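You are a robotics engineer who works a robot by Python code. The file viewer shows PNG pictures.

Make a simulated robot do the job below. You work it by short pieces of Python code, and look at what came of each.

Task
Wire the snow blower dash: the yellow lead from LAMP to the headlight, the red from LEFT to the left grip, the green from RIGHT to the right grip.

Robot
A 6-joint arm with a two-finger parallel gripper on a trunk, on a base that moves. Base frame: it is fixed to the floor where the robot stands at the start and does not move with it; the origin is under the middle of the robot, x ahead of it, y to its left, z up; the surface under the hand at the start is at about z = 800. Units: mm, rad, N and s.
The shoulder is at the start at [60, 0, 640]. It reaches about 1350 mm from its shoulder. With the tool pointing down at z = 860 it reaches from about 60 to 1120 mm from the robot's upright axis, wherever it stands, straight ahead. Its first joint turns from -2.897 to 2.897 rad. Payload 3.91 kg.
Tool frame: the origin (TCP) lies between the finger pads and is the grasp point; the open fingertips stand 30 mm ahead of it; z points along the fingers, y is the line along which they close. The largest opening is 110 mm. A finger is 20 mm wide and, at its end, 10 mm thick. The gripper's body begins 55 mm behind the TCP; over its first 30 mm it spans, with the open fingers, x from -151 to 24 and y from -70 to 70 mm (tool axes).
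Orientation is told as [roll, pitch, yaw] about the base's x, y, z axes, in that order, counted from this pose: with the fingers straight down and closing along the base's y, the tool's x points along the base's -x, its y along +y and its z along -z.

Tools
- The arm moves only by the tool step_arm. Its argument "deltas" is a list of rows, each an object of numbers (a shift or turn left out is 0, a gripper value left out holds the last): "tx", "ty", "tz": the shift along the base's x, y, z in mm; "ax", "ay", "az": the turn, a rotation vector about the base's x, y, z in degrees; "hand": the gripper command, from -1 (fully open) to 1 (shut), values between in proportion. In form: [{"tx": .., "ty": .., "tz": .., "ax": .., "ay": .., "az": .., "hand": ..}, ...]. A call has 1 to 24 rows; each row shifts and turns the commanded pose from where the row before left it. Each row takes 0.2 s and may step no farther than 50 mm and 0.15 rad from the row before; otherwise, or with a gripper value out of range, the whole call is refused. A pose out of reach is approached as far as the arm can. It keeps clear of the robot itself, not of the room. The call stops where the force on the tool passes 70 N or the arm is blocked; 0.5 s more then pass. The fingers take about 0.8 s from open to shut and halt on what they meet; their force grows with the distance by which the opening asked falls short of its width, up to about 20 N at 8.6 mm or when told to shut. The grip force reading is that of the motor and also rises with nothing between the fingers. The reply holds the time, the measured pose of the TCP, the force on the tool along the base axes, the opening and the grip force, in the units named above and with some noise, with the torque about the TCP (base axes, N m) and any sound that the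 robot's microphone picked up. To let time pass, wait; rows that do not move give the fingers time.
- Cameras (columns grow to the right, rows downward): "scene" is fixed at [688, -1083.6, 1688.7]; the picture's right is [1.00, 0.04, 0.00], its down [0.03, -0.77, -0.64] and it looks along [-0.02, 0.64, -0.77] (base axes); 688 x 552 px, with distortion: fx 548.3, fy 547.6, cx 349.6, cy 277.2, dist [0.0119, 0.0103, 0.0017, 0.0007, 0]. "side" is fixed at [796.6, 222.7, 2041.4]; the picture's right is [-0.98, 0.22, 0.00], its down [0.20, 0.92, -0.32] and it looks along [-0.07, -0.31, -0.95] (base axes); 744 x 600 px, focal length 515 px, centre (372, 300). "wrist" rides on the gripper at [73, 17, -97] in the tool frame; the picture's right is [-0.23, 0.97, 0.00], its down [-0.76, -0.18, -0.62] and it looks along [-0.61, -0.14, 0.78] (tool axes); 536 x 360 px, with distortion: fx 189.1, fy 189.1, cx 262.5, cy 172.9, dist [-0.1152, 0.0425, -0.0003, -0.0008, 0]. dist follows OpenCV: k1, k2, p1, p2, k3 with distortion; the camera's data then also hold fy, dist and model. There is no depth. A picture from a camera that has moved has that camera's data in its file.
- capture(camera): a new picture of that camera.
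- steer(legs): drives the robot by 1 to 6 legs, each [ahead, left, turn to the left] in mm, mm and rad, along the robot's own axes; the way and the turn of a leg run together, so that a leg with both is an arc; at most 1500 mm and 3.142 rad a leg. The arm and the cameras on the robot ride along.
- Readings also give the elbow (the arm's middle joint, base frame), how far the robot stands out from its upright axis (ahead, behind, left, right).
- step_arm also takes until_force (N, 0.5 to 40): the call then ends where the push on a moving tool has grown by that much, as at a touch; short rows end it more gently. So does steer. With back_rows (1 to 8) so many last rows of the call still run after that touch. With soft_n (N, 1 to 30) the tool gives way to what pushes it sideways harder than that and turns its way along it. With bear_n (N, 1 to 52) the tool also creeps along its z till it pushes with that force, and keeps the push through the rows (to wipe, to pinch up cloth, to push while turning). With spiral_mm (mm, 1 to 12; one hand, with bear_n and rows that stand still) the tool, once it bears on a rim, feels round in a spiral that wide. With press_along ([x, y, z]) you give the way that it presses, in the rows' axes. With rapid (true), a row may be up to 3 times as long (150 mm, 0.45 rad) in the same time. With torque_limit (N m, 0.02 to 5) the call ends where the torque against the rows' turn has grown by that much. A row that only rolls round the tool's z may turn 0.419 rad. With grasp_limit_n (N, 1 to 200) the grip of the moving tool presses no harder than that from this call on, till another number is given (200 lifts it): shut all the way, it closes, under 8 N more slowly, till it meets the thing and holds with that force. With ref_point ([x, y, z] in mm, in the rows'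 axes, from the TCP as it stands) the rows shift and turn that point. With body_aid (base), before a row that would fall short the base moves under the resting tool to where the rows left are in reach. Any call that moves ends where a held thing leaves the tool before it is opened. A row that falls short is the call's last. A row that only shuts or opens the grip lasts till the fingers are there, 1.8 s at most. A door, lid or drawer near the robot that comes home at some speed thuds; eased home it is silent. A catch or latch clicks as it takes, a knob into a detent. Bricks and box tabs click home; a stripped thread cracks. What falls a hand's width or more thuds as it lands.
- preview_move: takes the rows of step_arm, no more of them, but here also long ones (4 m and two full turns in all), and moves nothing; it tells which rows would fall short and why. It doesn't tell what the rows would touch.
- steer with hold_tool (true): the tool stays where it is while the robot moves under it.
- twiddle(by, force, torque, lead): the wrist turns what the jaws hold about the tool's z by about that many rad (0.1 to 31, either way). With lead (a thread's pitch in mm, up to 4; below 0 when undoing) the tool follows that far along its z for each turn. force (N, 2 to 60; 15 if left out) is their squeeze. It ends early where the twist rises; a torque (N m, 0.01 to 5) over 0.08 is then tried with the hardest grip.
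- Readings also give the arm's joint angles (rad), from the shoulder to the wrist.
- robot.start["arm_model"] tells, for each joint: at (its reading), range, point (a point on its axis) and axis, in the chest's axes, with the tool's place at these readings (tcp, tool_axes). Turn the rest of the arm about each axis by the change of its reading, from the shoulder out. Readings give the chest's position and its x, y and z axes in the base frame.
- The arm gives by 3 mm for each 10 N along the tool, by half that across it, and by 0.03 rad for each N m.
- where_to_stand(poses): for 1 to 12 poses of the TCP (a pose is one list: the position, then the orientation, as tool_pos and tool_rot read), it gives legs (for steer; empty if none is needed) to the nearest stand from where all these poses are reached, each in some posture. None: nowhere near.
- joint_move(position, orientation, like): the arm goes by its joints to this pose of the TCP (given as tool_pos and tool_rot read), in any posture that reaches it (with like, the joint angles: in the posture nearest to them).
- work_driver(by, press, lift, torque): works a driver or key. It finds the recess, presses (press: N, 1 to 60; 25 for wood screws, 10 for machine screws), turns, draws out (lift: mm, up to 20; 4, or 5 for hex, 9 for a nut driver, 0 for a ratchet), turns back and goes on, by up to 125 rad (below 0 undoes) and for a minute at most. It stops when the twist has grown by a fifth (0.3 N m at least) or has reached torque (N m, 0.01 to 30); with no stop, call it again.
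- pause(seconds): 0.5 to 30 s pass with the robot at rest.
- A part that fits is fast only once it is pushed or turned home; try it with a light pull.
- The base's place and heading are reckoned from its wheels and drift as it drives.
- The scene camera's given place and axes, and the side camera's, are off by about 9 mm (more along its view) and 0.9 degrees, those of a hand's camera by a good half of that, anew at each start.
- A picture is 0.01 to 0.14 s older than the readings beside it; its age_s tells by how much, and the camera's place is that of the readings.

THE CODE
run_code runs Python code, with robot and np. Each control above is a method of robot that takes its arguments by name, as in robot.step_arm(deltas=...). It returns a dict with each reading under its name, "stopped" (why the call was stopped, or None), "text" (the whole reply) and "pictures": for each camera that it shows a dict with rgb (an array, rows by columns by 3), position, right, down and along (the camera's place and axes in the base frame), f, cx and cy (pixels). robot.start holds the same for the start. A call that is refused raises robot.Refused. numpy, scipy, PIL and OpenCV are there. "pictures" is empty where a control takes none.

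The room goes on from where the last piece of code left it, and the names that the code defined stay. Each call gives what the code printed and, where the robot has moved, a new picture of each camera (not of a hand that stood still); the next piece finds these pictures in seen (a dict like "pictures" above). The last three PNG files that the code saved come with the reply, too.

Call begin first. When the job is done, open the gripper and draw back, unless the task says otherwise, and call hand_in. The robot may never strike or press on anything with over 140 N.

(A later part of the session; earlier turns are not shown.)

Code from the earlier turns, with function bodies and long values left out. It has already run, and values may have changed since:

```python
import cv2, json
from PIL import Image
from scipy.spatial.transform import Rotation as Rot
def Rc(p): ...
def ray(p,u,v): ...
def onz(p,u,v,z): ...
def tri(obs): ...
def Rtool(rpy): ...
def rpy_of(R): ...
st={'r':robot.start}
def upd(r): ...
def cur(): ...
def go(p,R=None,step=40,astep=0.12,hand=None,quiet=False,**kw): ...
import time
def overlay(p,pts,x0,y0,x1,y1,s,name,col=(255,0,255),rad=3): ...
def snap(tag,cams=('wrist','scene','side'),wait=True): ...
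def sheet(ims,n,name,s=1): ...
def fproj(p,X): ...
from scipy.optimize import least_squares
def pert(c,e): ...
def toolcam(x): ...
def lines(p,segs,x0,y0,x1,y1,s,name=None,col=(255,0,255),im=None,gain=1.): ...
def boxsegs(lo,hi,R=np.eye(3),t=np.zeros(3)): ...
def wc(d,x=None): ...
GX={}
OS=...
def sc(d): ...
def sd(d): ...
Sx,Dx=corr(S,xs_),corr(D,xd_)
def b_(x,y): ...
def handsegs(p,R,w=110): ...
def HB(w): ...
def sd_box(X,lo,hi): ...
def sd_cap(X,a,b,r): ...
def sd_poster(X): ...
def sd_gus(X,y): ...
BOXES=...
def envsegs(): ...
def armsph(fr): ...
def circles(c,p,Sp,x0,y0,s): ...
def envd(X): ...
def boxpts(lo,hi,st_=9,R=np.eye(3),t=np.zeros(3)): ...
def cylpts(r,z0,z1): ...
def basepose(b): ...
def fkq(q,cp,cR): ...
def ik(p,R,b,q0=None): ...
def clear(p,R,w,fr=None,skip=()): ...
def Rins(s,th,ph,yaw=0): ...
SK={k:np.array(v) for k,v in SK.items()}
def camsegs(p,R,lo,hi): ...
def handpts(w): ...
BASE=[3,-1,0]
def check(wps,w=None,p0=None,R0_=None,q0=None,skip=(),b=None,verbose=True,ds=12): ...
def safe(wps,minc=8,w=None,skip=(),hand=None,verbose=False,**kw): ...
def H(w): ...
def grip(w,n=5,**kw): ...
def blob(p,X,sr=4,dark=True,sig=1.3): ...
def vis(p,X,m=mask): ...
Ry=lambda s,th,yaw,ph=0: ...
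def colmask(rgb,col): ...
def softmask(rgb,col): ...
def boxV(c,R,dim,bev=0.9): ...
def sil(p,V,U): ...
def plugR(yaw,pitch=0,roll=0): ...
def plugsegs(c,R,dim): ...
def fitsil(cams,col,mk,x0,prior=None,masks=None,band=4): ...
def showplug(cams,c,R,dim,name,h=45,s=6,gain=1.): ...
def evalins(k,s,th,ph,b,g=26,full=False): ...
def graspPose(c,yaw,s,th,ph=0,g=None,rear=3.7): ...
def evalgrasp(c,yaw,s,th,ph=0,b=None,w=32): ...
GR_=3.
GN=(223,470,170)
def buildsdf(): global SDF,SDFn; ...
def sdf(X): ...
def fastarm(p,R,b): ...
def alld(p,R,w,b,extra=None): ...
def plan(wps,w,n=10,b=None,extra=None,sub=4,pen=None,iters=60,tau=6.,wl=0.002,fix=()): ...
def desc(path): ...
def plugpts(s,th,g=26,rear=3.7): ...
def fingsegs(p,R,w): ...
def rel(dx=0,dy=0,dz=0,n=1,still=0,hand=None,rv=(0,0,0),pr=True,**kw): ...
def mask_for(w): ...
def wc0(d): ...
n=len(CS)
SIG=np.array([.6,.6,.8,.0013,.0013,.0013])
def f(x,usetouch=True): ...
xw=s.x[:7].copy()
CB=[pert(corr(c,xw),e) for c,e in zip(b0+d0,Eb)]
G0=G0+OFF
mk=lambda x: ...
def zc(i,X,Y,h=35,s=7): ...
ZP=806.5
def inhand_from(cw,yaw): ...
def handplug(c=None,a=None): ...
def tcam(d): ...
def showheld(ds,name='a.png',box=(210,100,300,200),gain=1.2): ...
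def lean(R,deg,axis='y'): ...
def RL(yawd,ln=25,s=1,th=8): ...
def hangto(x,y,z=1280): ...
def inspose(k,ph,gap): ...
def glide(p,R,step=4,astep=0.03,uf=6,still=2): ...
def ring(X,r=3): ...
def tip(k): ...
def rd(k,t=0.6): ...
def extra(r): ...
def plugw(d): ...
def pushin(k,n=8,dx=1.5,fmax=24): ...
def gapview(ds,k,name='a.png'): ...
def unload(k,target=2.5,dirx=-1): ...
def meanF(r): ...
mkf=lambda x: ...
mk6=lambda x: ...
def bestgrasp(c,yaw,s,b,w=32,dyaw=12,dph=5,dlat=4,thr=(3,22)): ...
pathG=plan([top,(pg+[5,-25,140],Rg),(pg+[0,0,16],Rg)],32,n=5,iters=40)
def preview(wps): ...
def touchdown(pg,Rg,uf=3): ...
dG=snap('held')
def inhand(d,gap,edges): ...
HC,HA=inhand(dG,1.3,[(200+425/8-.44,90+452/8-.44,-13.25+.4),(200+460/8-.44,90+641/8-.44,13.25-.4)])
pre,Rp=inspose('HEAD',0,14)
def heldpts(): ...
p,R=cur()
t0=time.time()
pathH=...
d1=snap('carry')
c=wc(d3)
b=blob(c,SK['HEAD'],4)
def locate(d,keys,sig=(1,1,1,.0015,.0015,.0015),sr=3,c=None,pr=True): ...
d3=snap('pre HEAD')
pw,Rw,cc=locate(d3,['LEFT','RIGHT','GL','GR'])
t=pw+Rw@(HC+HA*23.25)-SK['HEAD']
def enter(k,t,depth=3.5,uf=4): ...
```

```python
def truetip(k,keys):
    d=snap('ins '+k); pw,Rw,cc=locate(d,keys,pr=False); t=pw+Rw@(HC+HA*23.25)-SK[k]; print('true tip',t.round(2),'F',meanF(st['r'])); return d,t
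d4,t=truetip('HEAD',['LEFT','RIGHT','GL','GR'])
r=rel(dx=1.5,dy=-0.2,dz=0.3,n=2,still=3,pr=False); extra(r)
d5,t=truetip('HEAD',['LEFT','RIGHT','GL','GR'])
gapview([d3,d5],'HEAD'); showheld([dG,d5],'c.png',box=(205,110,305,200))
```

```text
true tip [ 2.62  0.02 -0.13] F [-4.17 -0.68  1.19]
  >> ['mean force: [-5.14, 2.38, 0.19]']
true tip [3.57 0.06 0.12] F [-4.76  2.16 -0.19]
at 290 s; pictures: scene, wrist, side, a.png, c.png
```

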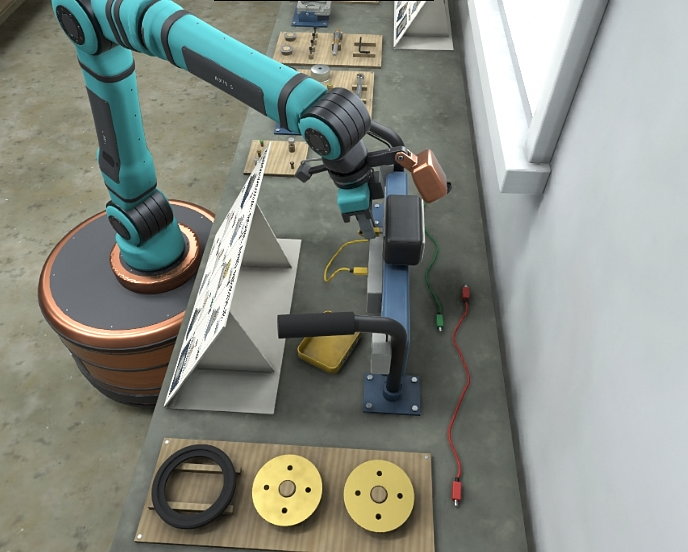

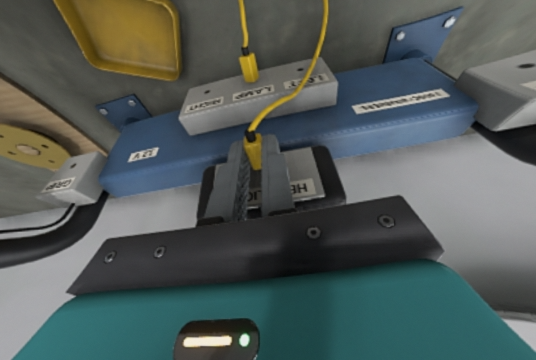

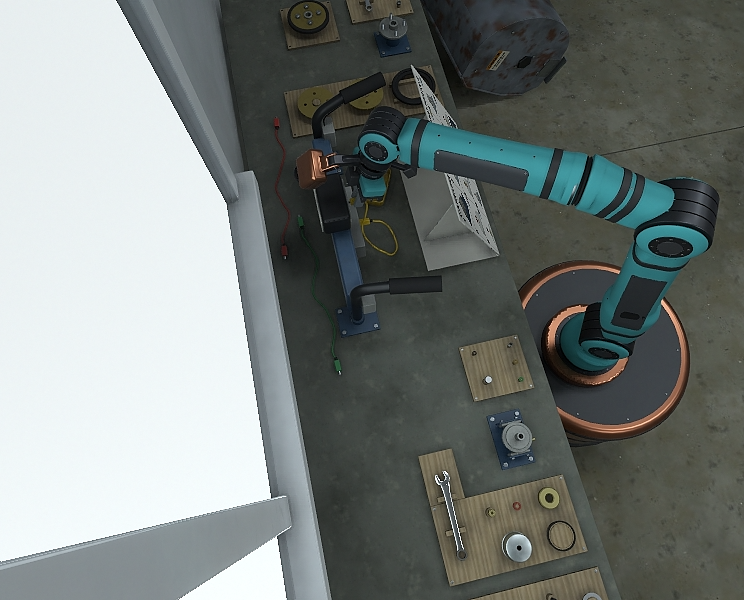

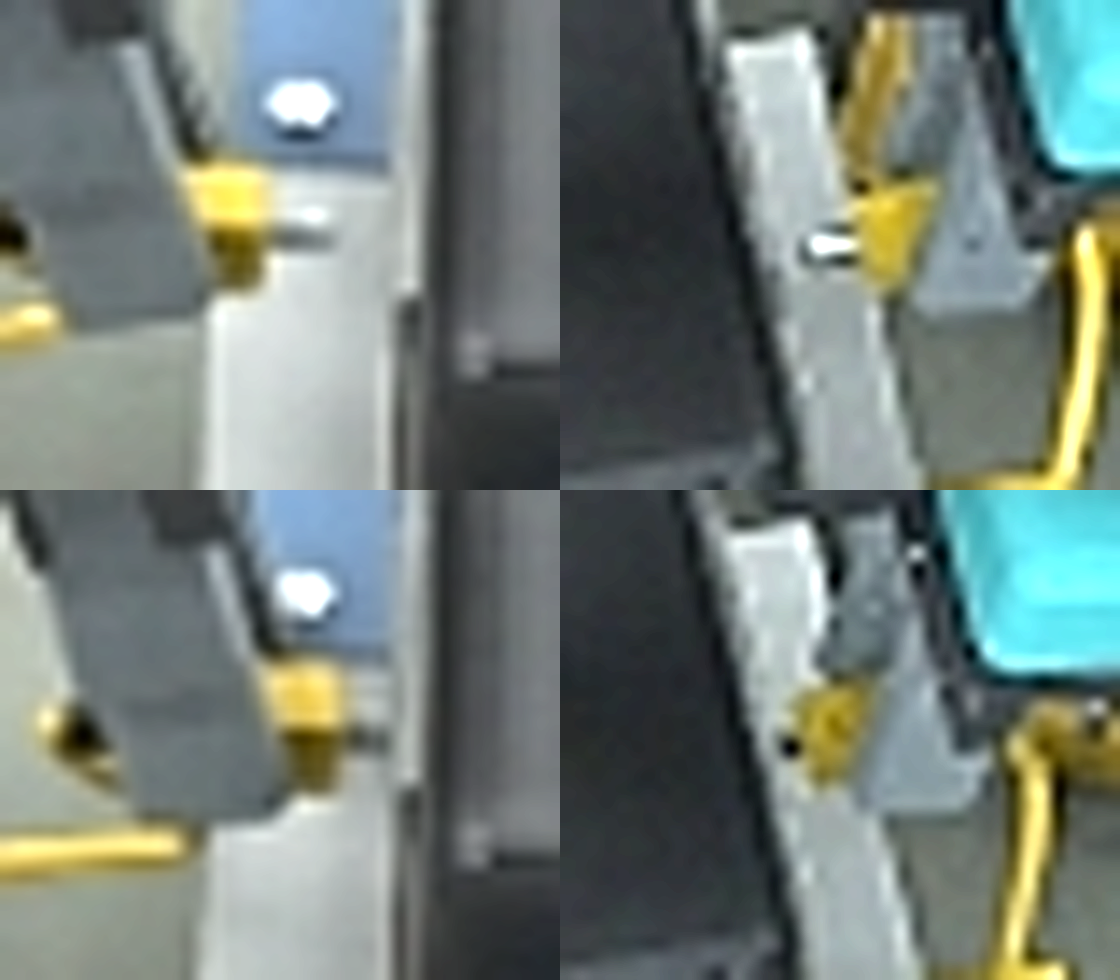

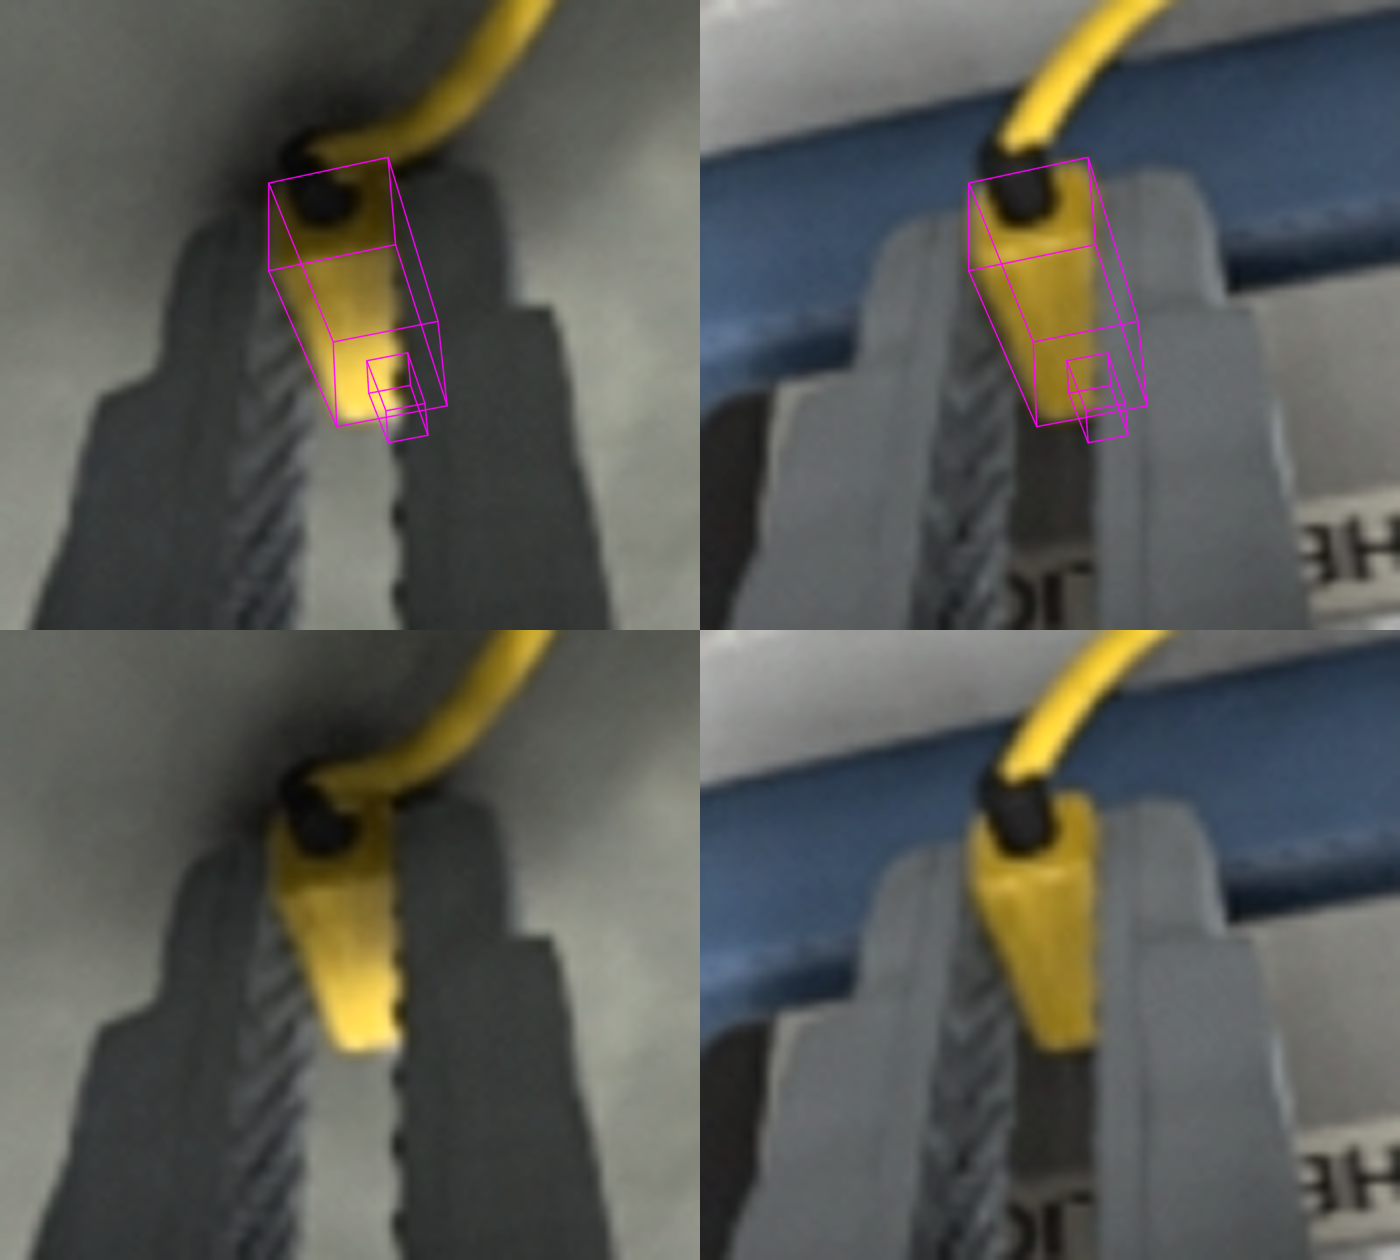

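```python
def pushhome(k,n=10,dx=1.5,fmax=21):
    snapd=False
    for i in range(n):
        F=meanF(st['r'])
        r=rel(dx=dx,dy=float(np.clip(F[1]*0.08,-.3,.3)),dz=float(np.clip(F[2]*0.1,-.3,.3)),n=2,still=3,pr=False); F=meanF(r)
        h=[l for l in r['text'].split('\n') if l.startswith('heard')]; snapd|=bool(h)
        print('F',F,'tip',tip(k),'w',r['gripper_width'],h,r['stopped'] or '')
        if r['stopped'] or F[0]<-fmax or (snapd and F[0]<-16): break
    return snapd
print(pushhome('HEAD'))
d6,t=truetip('HEAD',['LEFT','RIGHT','GL','GR'])
gapview([d5,d6],'HEAD')
```

```text
F [-6.54  1.12  1.52] tip [ 4.36 -0.19  0.14] w 12.0 [] 
F [-9.79  0.22  1.56] tip [ 5.1  -0.56  0.17] w 12.0 [] 
F [-8.85  0.62 -0.44] tip [6.96 1.31 0.24] w 12.0 [] 
F [-8.99  1.4  -0.34] tip [ 9.26 -0.39 -0.66] w 12.0 ['heard: snap'] 
F [-11.99   1.59  -0.19] tip [10.   -0.32 -0.53] w 12.0 [] 
F [-20.3    2.32   0.61] tip [ 9.91 -0.36 -0.66] w 12.0 [] 
True
true tip [ 9.68 -0.12  0.01] F [-20.96   1.98   0.25]
at 297 s; pictures: scene, wrist, side, a.png
```

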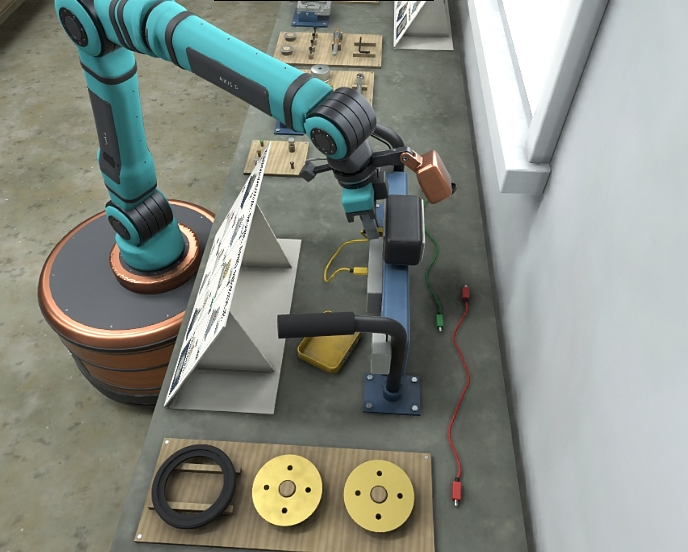

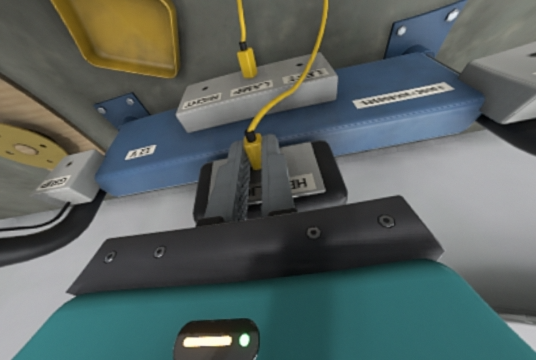

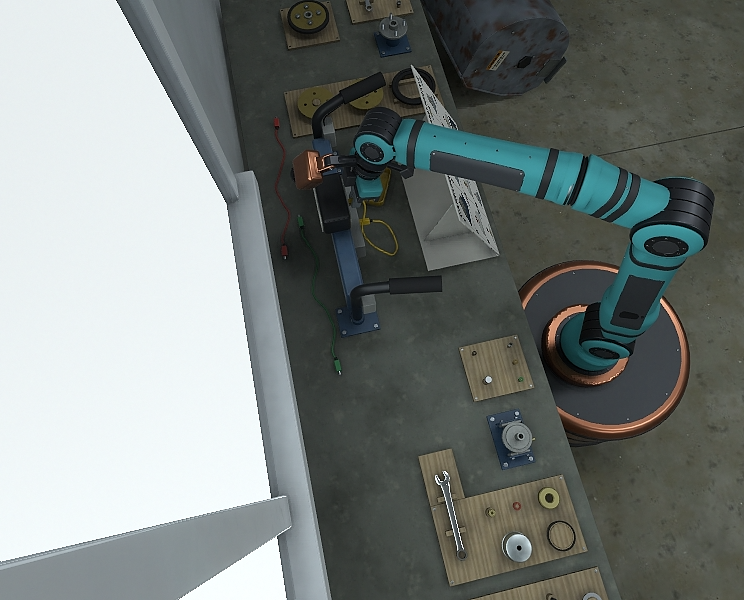

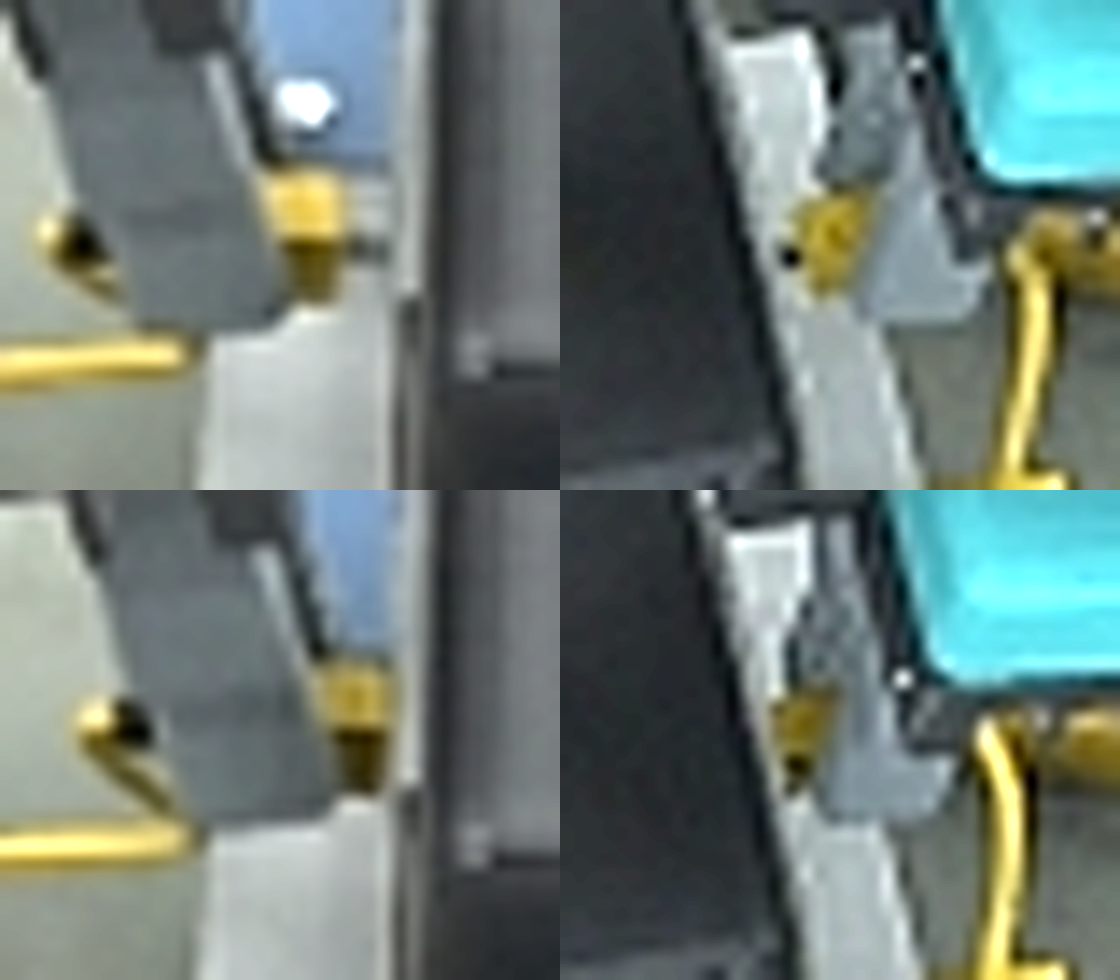

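```python
unload('HEAD',3); d7,t=truetip('HEAD',['LEFT','RIGHT','GL','GR'])
r=rel(dx=1.2,n=2,still=3,pr=False); extra(r)
r=grip(26); extra(r)
p,R=cur(); glide(p-R[:,2]*25+[-3,0,0],R)
safe([([640,-373,1070],Rins(-1,22,0))],step=20)
grip(100)
dY1=snap('yellow done')
safe([([640,-470,1060],Rins(-1,15,0))],step=25); dY2=snap('yellow done')
safe([([630,-270,1080],Rins(-1,10,0))],step=25); dY3=snap('yellow done')
sheet([d['wrist']['rgb'][:240] for d in(dY1,dY2,dY3)],1,'a.png',2.2)
```

```text
>> ['mean force: [-9.73, -1.32, -0.8]']
dx -3 tip [10.09 -0.18 -0.53]
  >> ['mean force: [2.89, -1.45, 0.11]']
dx -2.31 tip [ 9.9  -0.29 -0.57]
true tip [ 9.56  0.01 -0.04] F [ 4.62 -0.28 -0.16]
  >> ['mean force: [1.13, 0.25, -0.28]']
t 302.5 pos [693.0, -373.4, 1006.5] rot [-0.001, -0.264, -0.005] F [0.2, -0.2, 0.3] T [0.0, -0.03, 0.0] w 25.7 gf 0.0 stop None {}
  >> ['mean force: [-0.13, 0.02, -0.26]']
t 304.5 pos [682.9, -372.5, 1031.2] rot [-0.001, -0.264, -0.005] F [0.3, 0.6, 0.0] T [0.01, -0.03, 0.03] w 25.7 gf 0.1 stop None {}
min clearance (22.9, 'finger', 'plate', np.float64(0.2))
t 305.7 pos [641.1, -372.8, 1070.5] rot [-0.002, -0.386, -0.004] F [0.8, 0.2, 0.6] T [0.01, -0.01, 0.02] w 25.7 gf 0.0 stop None {}
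t 307.2 pos [640.1, -372.6, 1070.7] rot [0.002, -0.382, -0.008] F [1.0, 0.0, 0.2] T [-0.02, 0.0, -0.01] w 99.9 gf 0.0 stop None {}
min clearance (60.7, 'finger', 'plate', np.float64(1.0))
t 309.1 pos [638.8, -468.1, 1060.7] rot [0.0, -0.265, 0.009] F [0.5, -1.1, -0.7] T [-0.03, -0.02, -0.02] w 99.9 gf 0.0 stop None {}
min clearance (63.0, 'finger', 'plate', np.float64(0.06))
t 311.6 pos [632.5, -270.3, 1080.6] rot [-0.007, -0.171, -0.005] F [-0.1, 0.3, 0.3] T [-0.01, 0.0, 0.03] w 99.9 gf 0.1 stop None {}
at 312 s; pictures: scene, wrist, side, a.png
```

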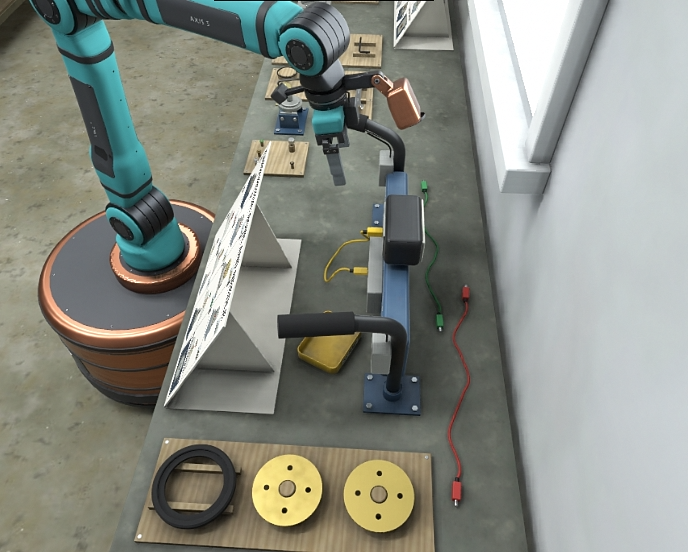

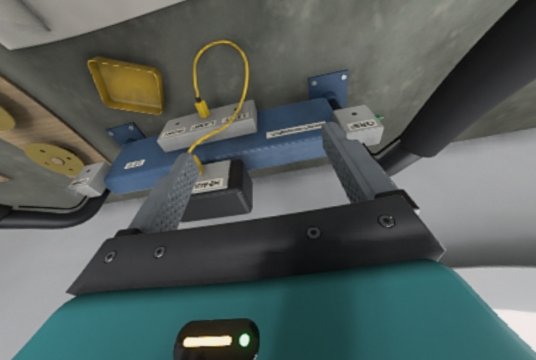

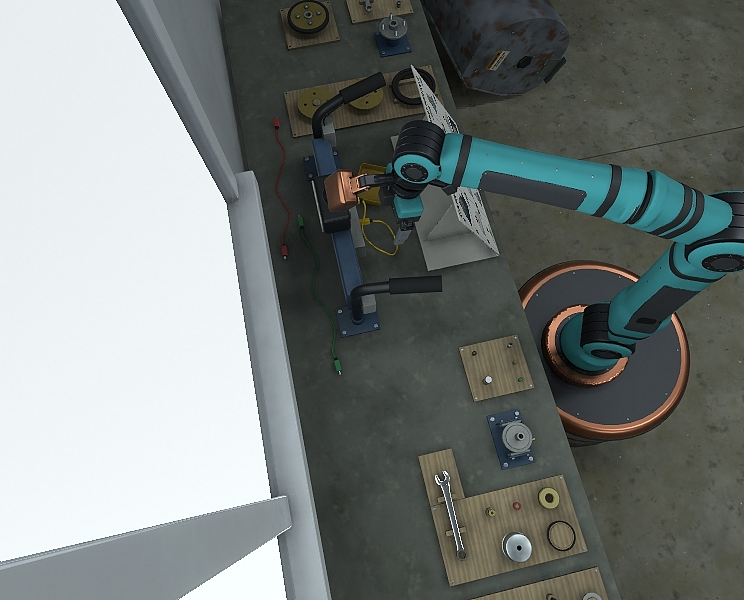

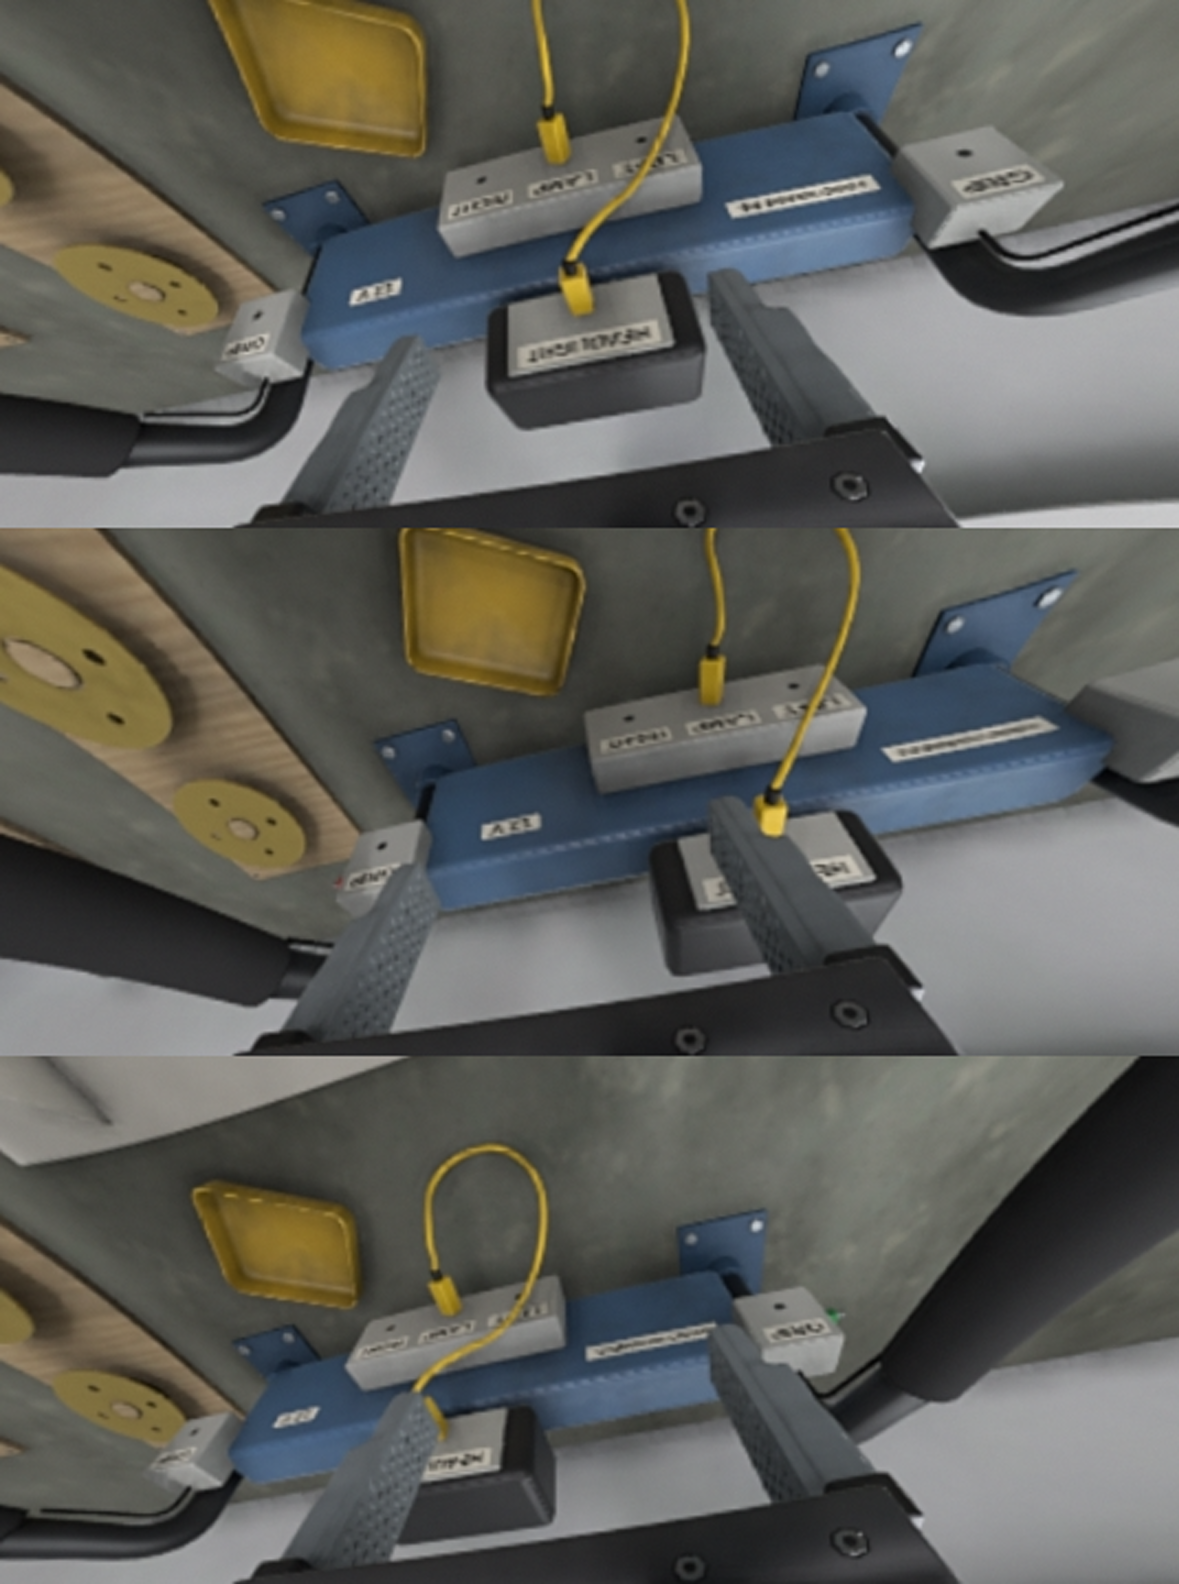

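```python
from scipy.interpolate import CubicSpline
from scipy.spatial import cKDTree
def ridge(rgb,col,thr):
    c=cv2.GaussianBlur(colmask(rgb,col),(0,0),0.8); m=c>thr
    # thin: keep local maxima across the line
    mx=((c>=np.roll(c,1,0))&(c>=np.roll(c,-1,0)))|((c>=np.roll(c,1,1))&(c>=np.roll(c,-1,1)))
    v,u=np.nonzero(m&mx); return np.c_[u,v].astype(float)
def fitcable(cams,col,ctrl,thr=25,fixends=True,masks=None,length=None):
    ctrl=np.array(ctrl,float); tt=np.linspace(0,1,len(ctrl)); ts=np.linspace(0,1,80)
    T=[cKDTree(ridge(c['rgb'],col,thr)) for c in cams]
    def curve(x):
        C=ctrl.copy(); C[1:-1]=x.reshape(-1,3); return CubicSpline(tt,C)(ts)
    def f(x,fs):
        X=curve(x); o=[]
        for i,(c,t) in enumerate(zip(cams,T)):
            uv=fproj(c,X); dd,_=t.query(uv); ins=(uv[:,0]>1)&(uv[:,1]>1)&(uv[:,0]<c['rgb'].shape[1]-2)&(uv[:,1]<c['rgb'].shape[0]-2)
            o.append(np.sqrt(np.log1p((dd/fs)**2))*ins)
        sl=np.linalg.norm(np.diff(X,axis=0),axis=1); o.append((sl-sl.mean())*0.3); o.append(np.diff(X,2,axis=0).ravel()*0.3); o.append(np.minimum(X[:,2]-802.3,0))
        return np.concatenate(o)
    x=ctrl[1:-1].ravel()
    for fs in(10,4,1.5): x=least_squares(f,x,args=(fs,),diff_step=1e-4,max_nfev=40).x
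    X=curve(x); print('length',np.linalg.norm(np.diff(X,axis=0),axis=1).sum().round(0)); return X
def showcurve(cams,X,name,col=(255,0,255)):
    o=[]
    for c in cams:
        uv=fproj(c,X); u,v=np.clip(np.median(uv,0).astype(int),100,[c['rgb'].shape[1]-100,c['rgb'].shape[0]-100])
        im=lines(c,[],u-100,v-100,u+100,v+100,2.6,gain=1.3)
        for a,b in uv[::2]: cv2.circle(im,(int((a-u+100.5)*2.6),int((b-v+100.5)*2.6)),1,col,-1)
        o.append(im)
    sheet(o,3,name)
cams=[wc(dY1),wc(dY2),wc(dY3),sc(dY3),sd(dY3)]
YC=fitcable(cams,'y',[SK['HEAD']-[35,0,0],[660,-345,960],[640,-310,915],[612,-290,865],[590,-300,820],[592,-345,805],[622,-370,840],SK['LAMP']-[35,0,0]])
print(YC[::6].round(0)); showcurve(cams,YC,'a.png')
```

```text
length 376.0
[[ 681. -373.  980.]
 [ 682. -354.  955.]
 [ 686. -336.  929.]
 [ 687. -319.  904.]
 [ 678. -302.  883.]
 [ 658. -289.  865.]
 [ 635. -284.  844.]
 [ 616. -292.  820.]
 [ 606. -314.  805.]
 [ 605. -342.  803.]
 [ 610. -360.  817.]
 [ 620. -365.  840.]
 [ 635. -366.  861.]
 [ 654. -371.  870.]]
at 312 s; pictures: a.png
```

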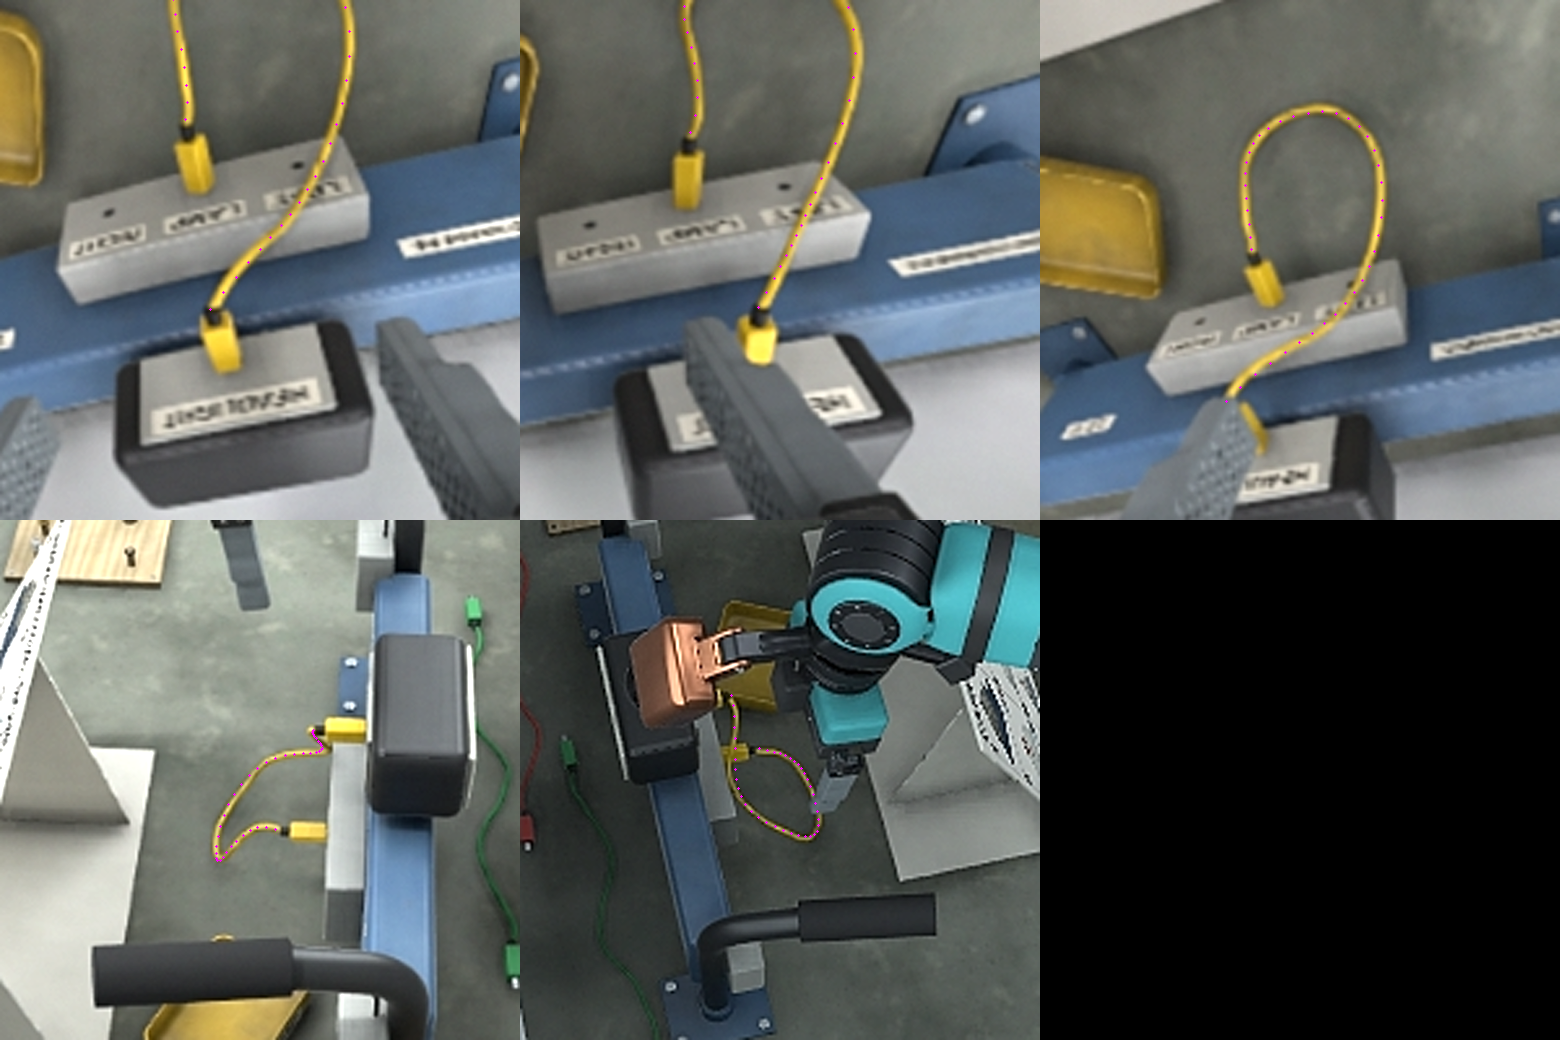

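```python
def addobs(name,lo,hi):
    BOXES[name]=(np.array(lo,float),np.array(hi,float))
    i0=np.maximum(((np.array(lo)-90-G0)/GR_).astype(int),0); i1=np.minimum(((np.array(hi)+90-G0)/GR_).astype(int),GN)
    X=np.stack(np.meshgrid(*[G0[k]+GR_*np.arange(i0[k],i1[k]) for k in range(3)],indexing='ij'),-1)
    sl=tuple(slice(a,b) for a,b in zip(i0,i1)); SDF[sl]=np.minimum(SDF[sl],sd_box(X,lo,hi))
def addplug(k,h=8): addobs('plug'+k,SK[k]-[37,h,h],SK[k]+[0,h,h])
addplug('HEAD',7); addplug('LAMP',9)
cR1=onz(Sx,*OS['redfar'],ZP+3); cR2=onz(Sx,*OS['rednear'],ZP+3); print(cR1,cR2,GX['redfar'],GX['rednear'])
for by in(-200,-350,-500,-650,-800):
    b=[-15,by,0]
    print(by,'far',[(s,th,evalgrasp([847,-766,ZP],-np.pi/2,s,th,0,b)) for s,th in((1,5),(1,15),(-1,5))])
    print('   near',[(s,th,evalgrasp([893,-368,ZP],np.pi/2,s,th,0,b)) for s,th in((1,5),(1,25),(-1,30))])
```

```text
[ 847.4   -768.626  809.5  ] [ 895.195 -365.958  809.5  ] [ 848.184 -765.696  805.766] [ 893.675 -367.837  809.379]
-200 far [(1, 5, (-34.7, 'arm', 'gripR')), (1, 15, (-29.6, 'arm', 'tubeR')), (-1, 5, (-34.7, 'arm', 'gripR'))]
   near [(1, 5, (-6.3, 'arm', 'sill')), (1, 25, (-11.6, 'arm', 'head')), (-1, 30, (-12.9, 'arm', 'head'))]
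-350 far [(1, 5, (-9.1, 'arm', 'gripR')), (1, 15, (-14.6, 'arm', 'gripR')), (-1, 5, (-9.2, 'arm', 'gripR'))]
   near [(1, 5, (-6.3, 'arm', 'sill')), (1, 25, (-1.4, 'arm', 'head')), (-1, 30, (4.1, 'arm', 'head'))]
-500 far [(1, 5, (7.5, 'arm', 'gripR')), (1, 15, (3.8, 'arm', 'gripR')), (-1, 5, (7.5, 'arm', 'gripR'))]
   near [(1, 5, (-6.3, 'arm', 'sill')), (1, 25, (10.4, 'arm', 'head')), (-1, 30, (19.8, 'arm', 'poster'))]
-650 far [(1, 5, (9.6, 'finger', 'board')), (1, 15, (9.6, 'finger', 'board')), (-1, 5, (9.6, 'finger', 'board'))]
   near [(1, 5, (-6.3, 'arm', 'sill')), (1, 25, (16.2, 'copper', 'table')), (-1, 30, (15.3, 'arm', 'poster'))]
-800 far [(1, 5, (9.6, 'finger', 'board')), (1, 15, (9.6, 'finger', 'board')), (-1, 5, (9.6, 'finger', 'board'))]
   near [(1, 5, (-9.7, 'arm', 'poster')), (1, 25, (-1.2, 'arm', 'gripR')), (-1, 30, (-11.2, 'arm', 'gripR'))]
at 312 s; pictures: none, as the robot has not moved
```

```python
TF=[np.eye(3),np.zeros(3)]   # true = TF[0] @ reckoned + TF[1]
class Proxy:
    def conv(s,r):
        r=dict(r); A,t=TF
        if 'tool_pos' in r:
            r['tool_pos']=[round(float(v),2) for v in A@r['tool_pos']+t]; r['tool_rot']=[round(float(v),4) for v in rpy_of(A@Rtool(r['tool_rot']))]
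            r['chest position']=list(A@r['chest position']+t); r['chest axes']=(np.array(r['chest axes'])@A.T).tolist()
            b=r['robot x, y, heading']; bb=A@[b[0],b[1],0]+t; BASE[:]=[float(bb[0]),float(bb[1]),float(b[2]+np.arctan2(A[1,0],A[0,0]))]
        if r.get('pictures') and 'wrist' in r['pictures']:
            w=dict(r['pictures']['wrist']); w['position']=A@w['position']+t
            for k in('right','down','along'): w[k]=A@w[k]
            r['pictures']=dict(r['pictures'],wrist=w)
        return r
    def rows(s,deltas):
        o=[]
        for d in deltas:
            d=dict(d); A=TF[0].T
            for ks_ in(('tx','ty','tz'),('ax','ay','az')):
                v=A@[d.get(k,0.) for k in ks_]; d.update({k:float(x) for k,x in zip(ks_,v)})
            o.append(d)
        return o
    def step_arm(s,deltas,**kw): return s.conv(robot.step_arm(deltas=s.rows(deltas),**kw))
    def preview_move(s,deltas): return robot.preview_move(deltas=s.rows(deltas))
    def pause(s,seconds): return s.conv(robot.pause(seconds=seconds))
    def capture(s,camera): return s.conv(robot.capture(camera=camera))
    def steer(s,**kw): return s.conv(robot.steer(**kw))
rb=Proxy()
import types
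def rebind(fn):
    c=fn.__code__; return types.FunctionType(c.replace(co_names=tuple('rb' if n=='robot' else n for n in c.co_names)),fn.__globals__,fn.__name__,fn.__defaults__,fn.__closure__)
go,rel,glide,snap,grip,rd,touchdown,preview=[rebind(f_) for f_ in(go,rel,glide,snap,grip,rd,touchdown,preview)]
upd(rb.pause(0.5)); print(BASE)
safe([([600,-270,1200],Rtool([0,-0.2,0])),([600,0,1220],Rtool([0,-0.2,0]))])
r=upd(rb.steer(legs=[[-25,0,0],[0,-790,0]])); print(r['text'],BASE)
```

```text
[3.0, -1.1, 0.0]
min clearance (71.5, 'finger', 'gripL', np.float64(0.09))
t 315.8 pos [599.8, -2.6, 1216.5] rot [-0.002, -0.207, 0.004] F [0.0, 0.2, 0.1] T [-0.01, 0.02, 0.0] w 99.9 gf 0.0 stop None {}
time_s: 320.5
tool_pos: [580.6, -774.6, 1217.0]
tool_rot: [-0.003, -0.205, 0.024]
contact_force: [-0.6, 1.0, 0.3]
wrist_torque: [0.02, -0.01, 0.03]
gripper_width: 99.9
grip_force: 0.1
joint angles: [0.005, -0.115, 0.0, 1.426, 0.0, 1.625, -0.009]
elbow: [19.5, -783.2, 1233.0]
robot x, y, heading: [-18.4, -778.1, 0.019]
stands out: [738.0, 305.0, 305.0, 305.0]
chest position: [43.4, -781.8, 639.7]
chest axes: [[0.9998, 0.0175, -0.0024], [-0.0175, 0.9998, -0.0001], [0.0024, 0.0002, 1.0]] [-18.4, -778.1, 0.019]
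at 320 s; pictures: scene, wrist, side
```

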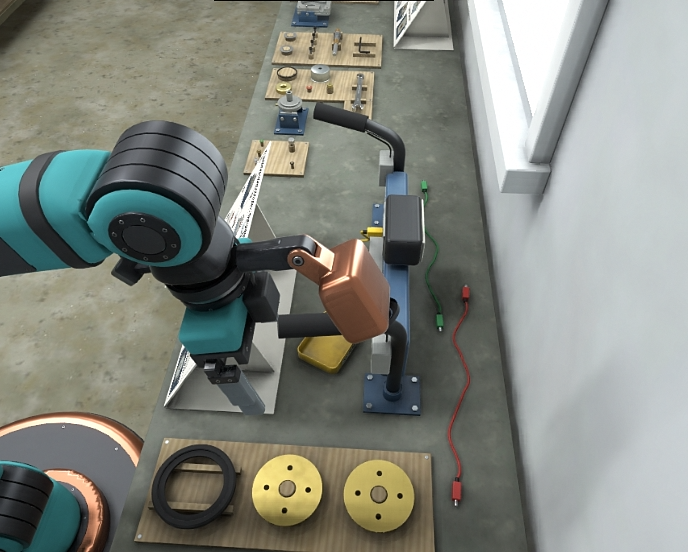

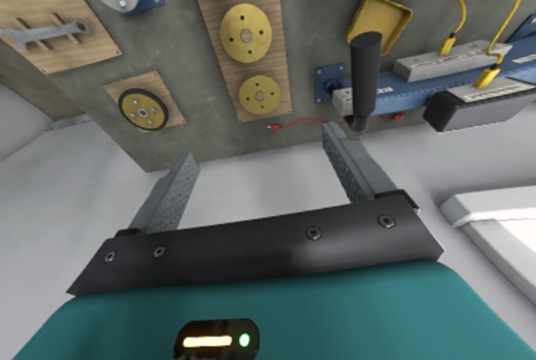

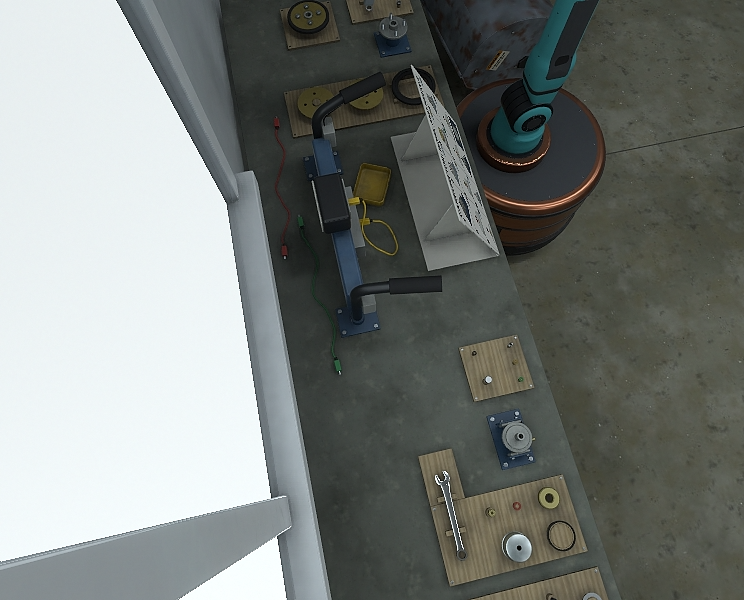

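```python
LM={k:(SK[k],True) for k in('LEFT','RIGHT','GL','GR')}
refc=CB[n:]+[locate(d,['LEFT','RIGHT','GL','GR'],pr=False)[2] for d in(dY1,dY2,dY3)]; refc.pop(6)
for k,X in {'Lf+':[707,-117.5,809],'Lf-':[707,-172,809],'Rf+':[704,-573,808],'Rf-':[704,-628,808]}.items():
    X=np.array(X,float)
    for it in range(2):
        ob=[(c,*b[:2]) for c in refc if vis(c,X) for b in[blob(c,X,3,dark=False)] if b and b[2]>0.25]; X,e=tri(ob)
    print(k,X.round(1),e); LM[k]=(X,False)
def relocal(ds,sr=7):
    C=[wc(d) for d in ds]; M=[mask_for(d['r']['gripper_width']) for d in ds]; x=np.zeros(3); ctr=np.array([700,-373,0.])
    def mv(c,x):
        A=Rot.from_euler('z',x[2]).as_matrix(); q=dict(c); q['position']=A@(c['position']-ctr)+ctr+[x[0],x[1],0]; q['right'],q['down'],q['along']=Rc(c)@A.T; return q
    for r_ in(sr,3,2):
        ob=[]
        for i,c in enumerate(C):
            cc=mv(c,x)
            for k,(X,dk) in LM.items():
                if vis(cc,X,M[i]):
                    b=blob(cc,X,r_,dark=dk)
                    if b and b[2]>0.15: ob.append((i,k,b[0],b[1]))
        def f(z):
            E=z[3:].reshape(-1,6); return np.r_[np.concatenate([(fproj(pert(mv(C[i],z),E[i]),LM[k][0])-[u,v])/(0.2 if LM[k][1] else 0.4) for i,k,u,v in ob]),(E/SIG).ravel()]
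        s=least_squares(f,np.r_[x,np.zeros(6*len(C))],loss='cauchy' if r_<sr else 'soft_l1',x_scale=np.r_[1,1,.002,[1,1,1,.002,.002,.002]*len(C)]); x=s.x[:3]
    print('shift',x*[1,1,1e3],[(o[0],o[1]) for o in ob],np.abs(s.fun[:2*len(ob)]).round(1))
    return x,[mv(c,x) for c in C]
def applyT(x):
    A=Rot.from_euler('z',x[2]).as_matrix(); ctr=np.array([700,-373,0.]); TF[1]=A@(TF[1]-ctr)+ctr+[x[0],x[1],0]; TF[0]=A@TF[0]; upd(rb.pause(0.5)); print('BASE',BASE)
safe([([600,-520,1200],Rtool([0,-0.2,0])),([620,-480,1110],Rins(-1,18,0))],minc=25); L1_=snap('loc')
safe([([620,-380,1110],Rins(-1,18,0))],minc=25); L2_=snap('loc')
x,cs=relocal([L1_,L2_])
o=[]
for c in cs:
    overlay(c,[v[0] for v in LM.values()],60,0,536,230,3,'t.png',rad=2); o.append(np.array(Image.open('t.png')))
sheet(o,1,'a.png')
```

```text
Lf+ [ 707.8 -117.3  809.2] [0.2, 0.2, 0.3, 0.2, 0.2, 0.3, 0.3, 0.2, 0.2, 0.1]
Lf- [ 707.6 -172.7  808.4] [0.1, 0.2, 0.5, 0.4, 0.6, 0.4, 0.5, 0.2, 0.2, 0.2, 0.2]
Rf+ [ 703.4 -572.2  807.8] [0.7, 0.5, 0.5, 0.7, 0.4, 0.3, 0.3, 0.5, 0.4, 0.6, 0.4]
Rf- [ 704.2 -629.   807.8] [0.4, 0.2, 0.3, 0.5, 0.7, 0.2, 0.3, 0.8, 0.2, 0.1, 0.2, 0.2]
min clearance (74.1, 'finger', 'gripR', np.float64(1.0))
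t 324.2 pos [619.4, -478.1, 1108.1] rot [0.001, -0.307, -0.002] F [0.1, 0.6, -0.3] T [0.0, -0.02, 0.02] w 99.9 gf 0.0 stop None {}
min clearance (84.7, 'finger', 'gripR', np.float64(0.11))
t 325.8 pos [618.8, -380.8, 1109.6] rot [-0.001, -0.316, -0.001] F [0.8, -0.2, 0.1] T [0.02, 0.02, -0.01] w 99.9 gf 0.0 stop None {}
shift [-0.237 -2.299 -4.837] [(0, 'LEFT'), (0, 'RIGHT'), (0, 'GL'), (0, 'GR'), (0, 'Lf+'), (0, 'Lf-'), (0, 'Rf+'), (0, 'Rf-'), (1, 'LEFT'), (1, 'RIGHT'), (1, 'GL'), (1, 'GR'), (1, 'Lf+'), (1, 'Lf-'), (1, 'Rf+'), (1, 'Rf-')] [0.5 0.3 0.  0.3 0.2 0.1 0.3 0.4 0.7 0.8 0.3 0.1 0.7 0.7 0.5 0.3 0.1 0.1
 0.6 0.2 0.3 0.1 0.6 0.4 0.3 0.5 0.2 0.1 0.5 0.  0.  0.3]
at 326 s; pictures: scene, wrist, side, t.png, a.png
```

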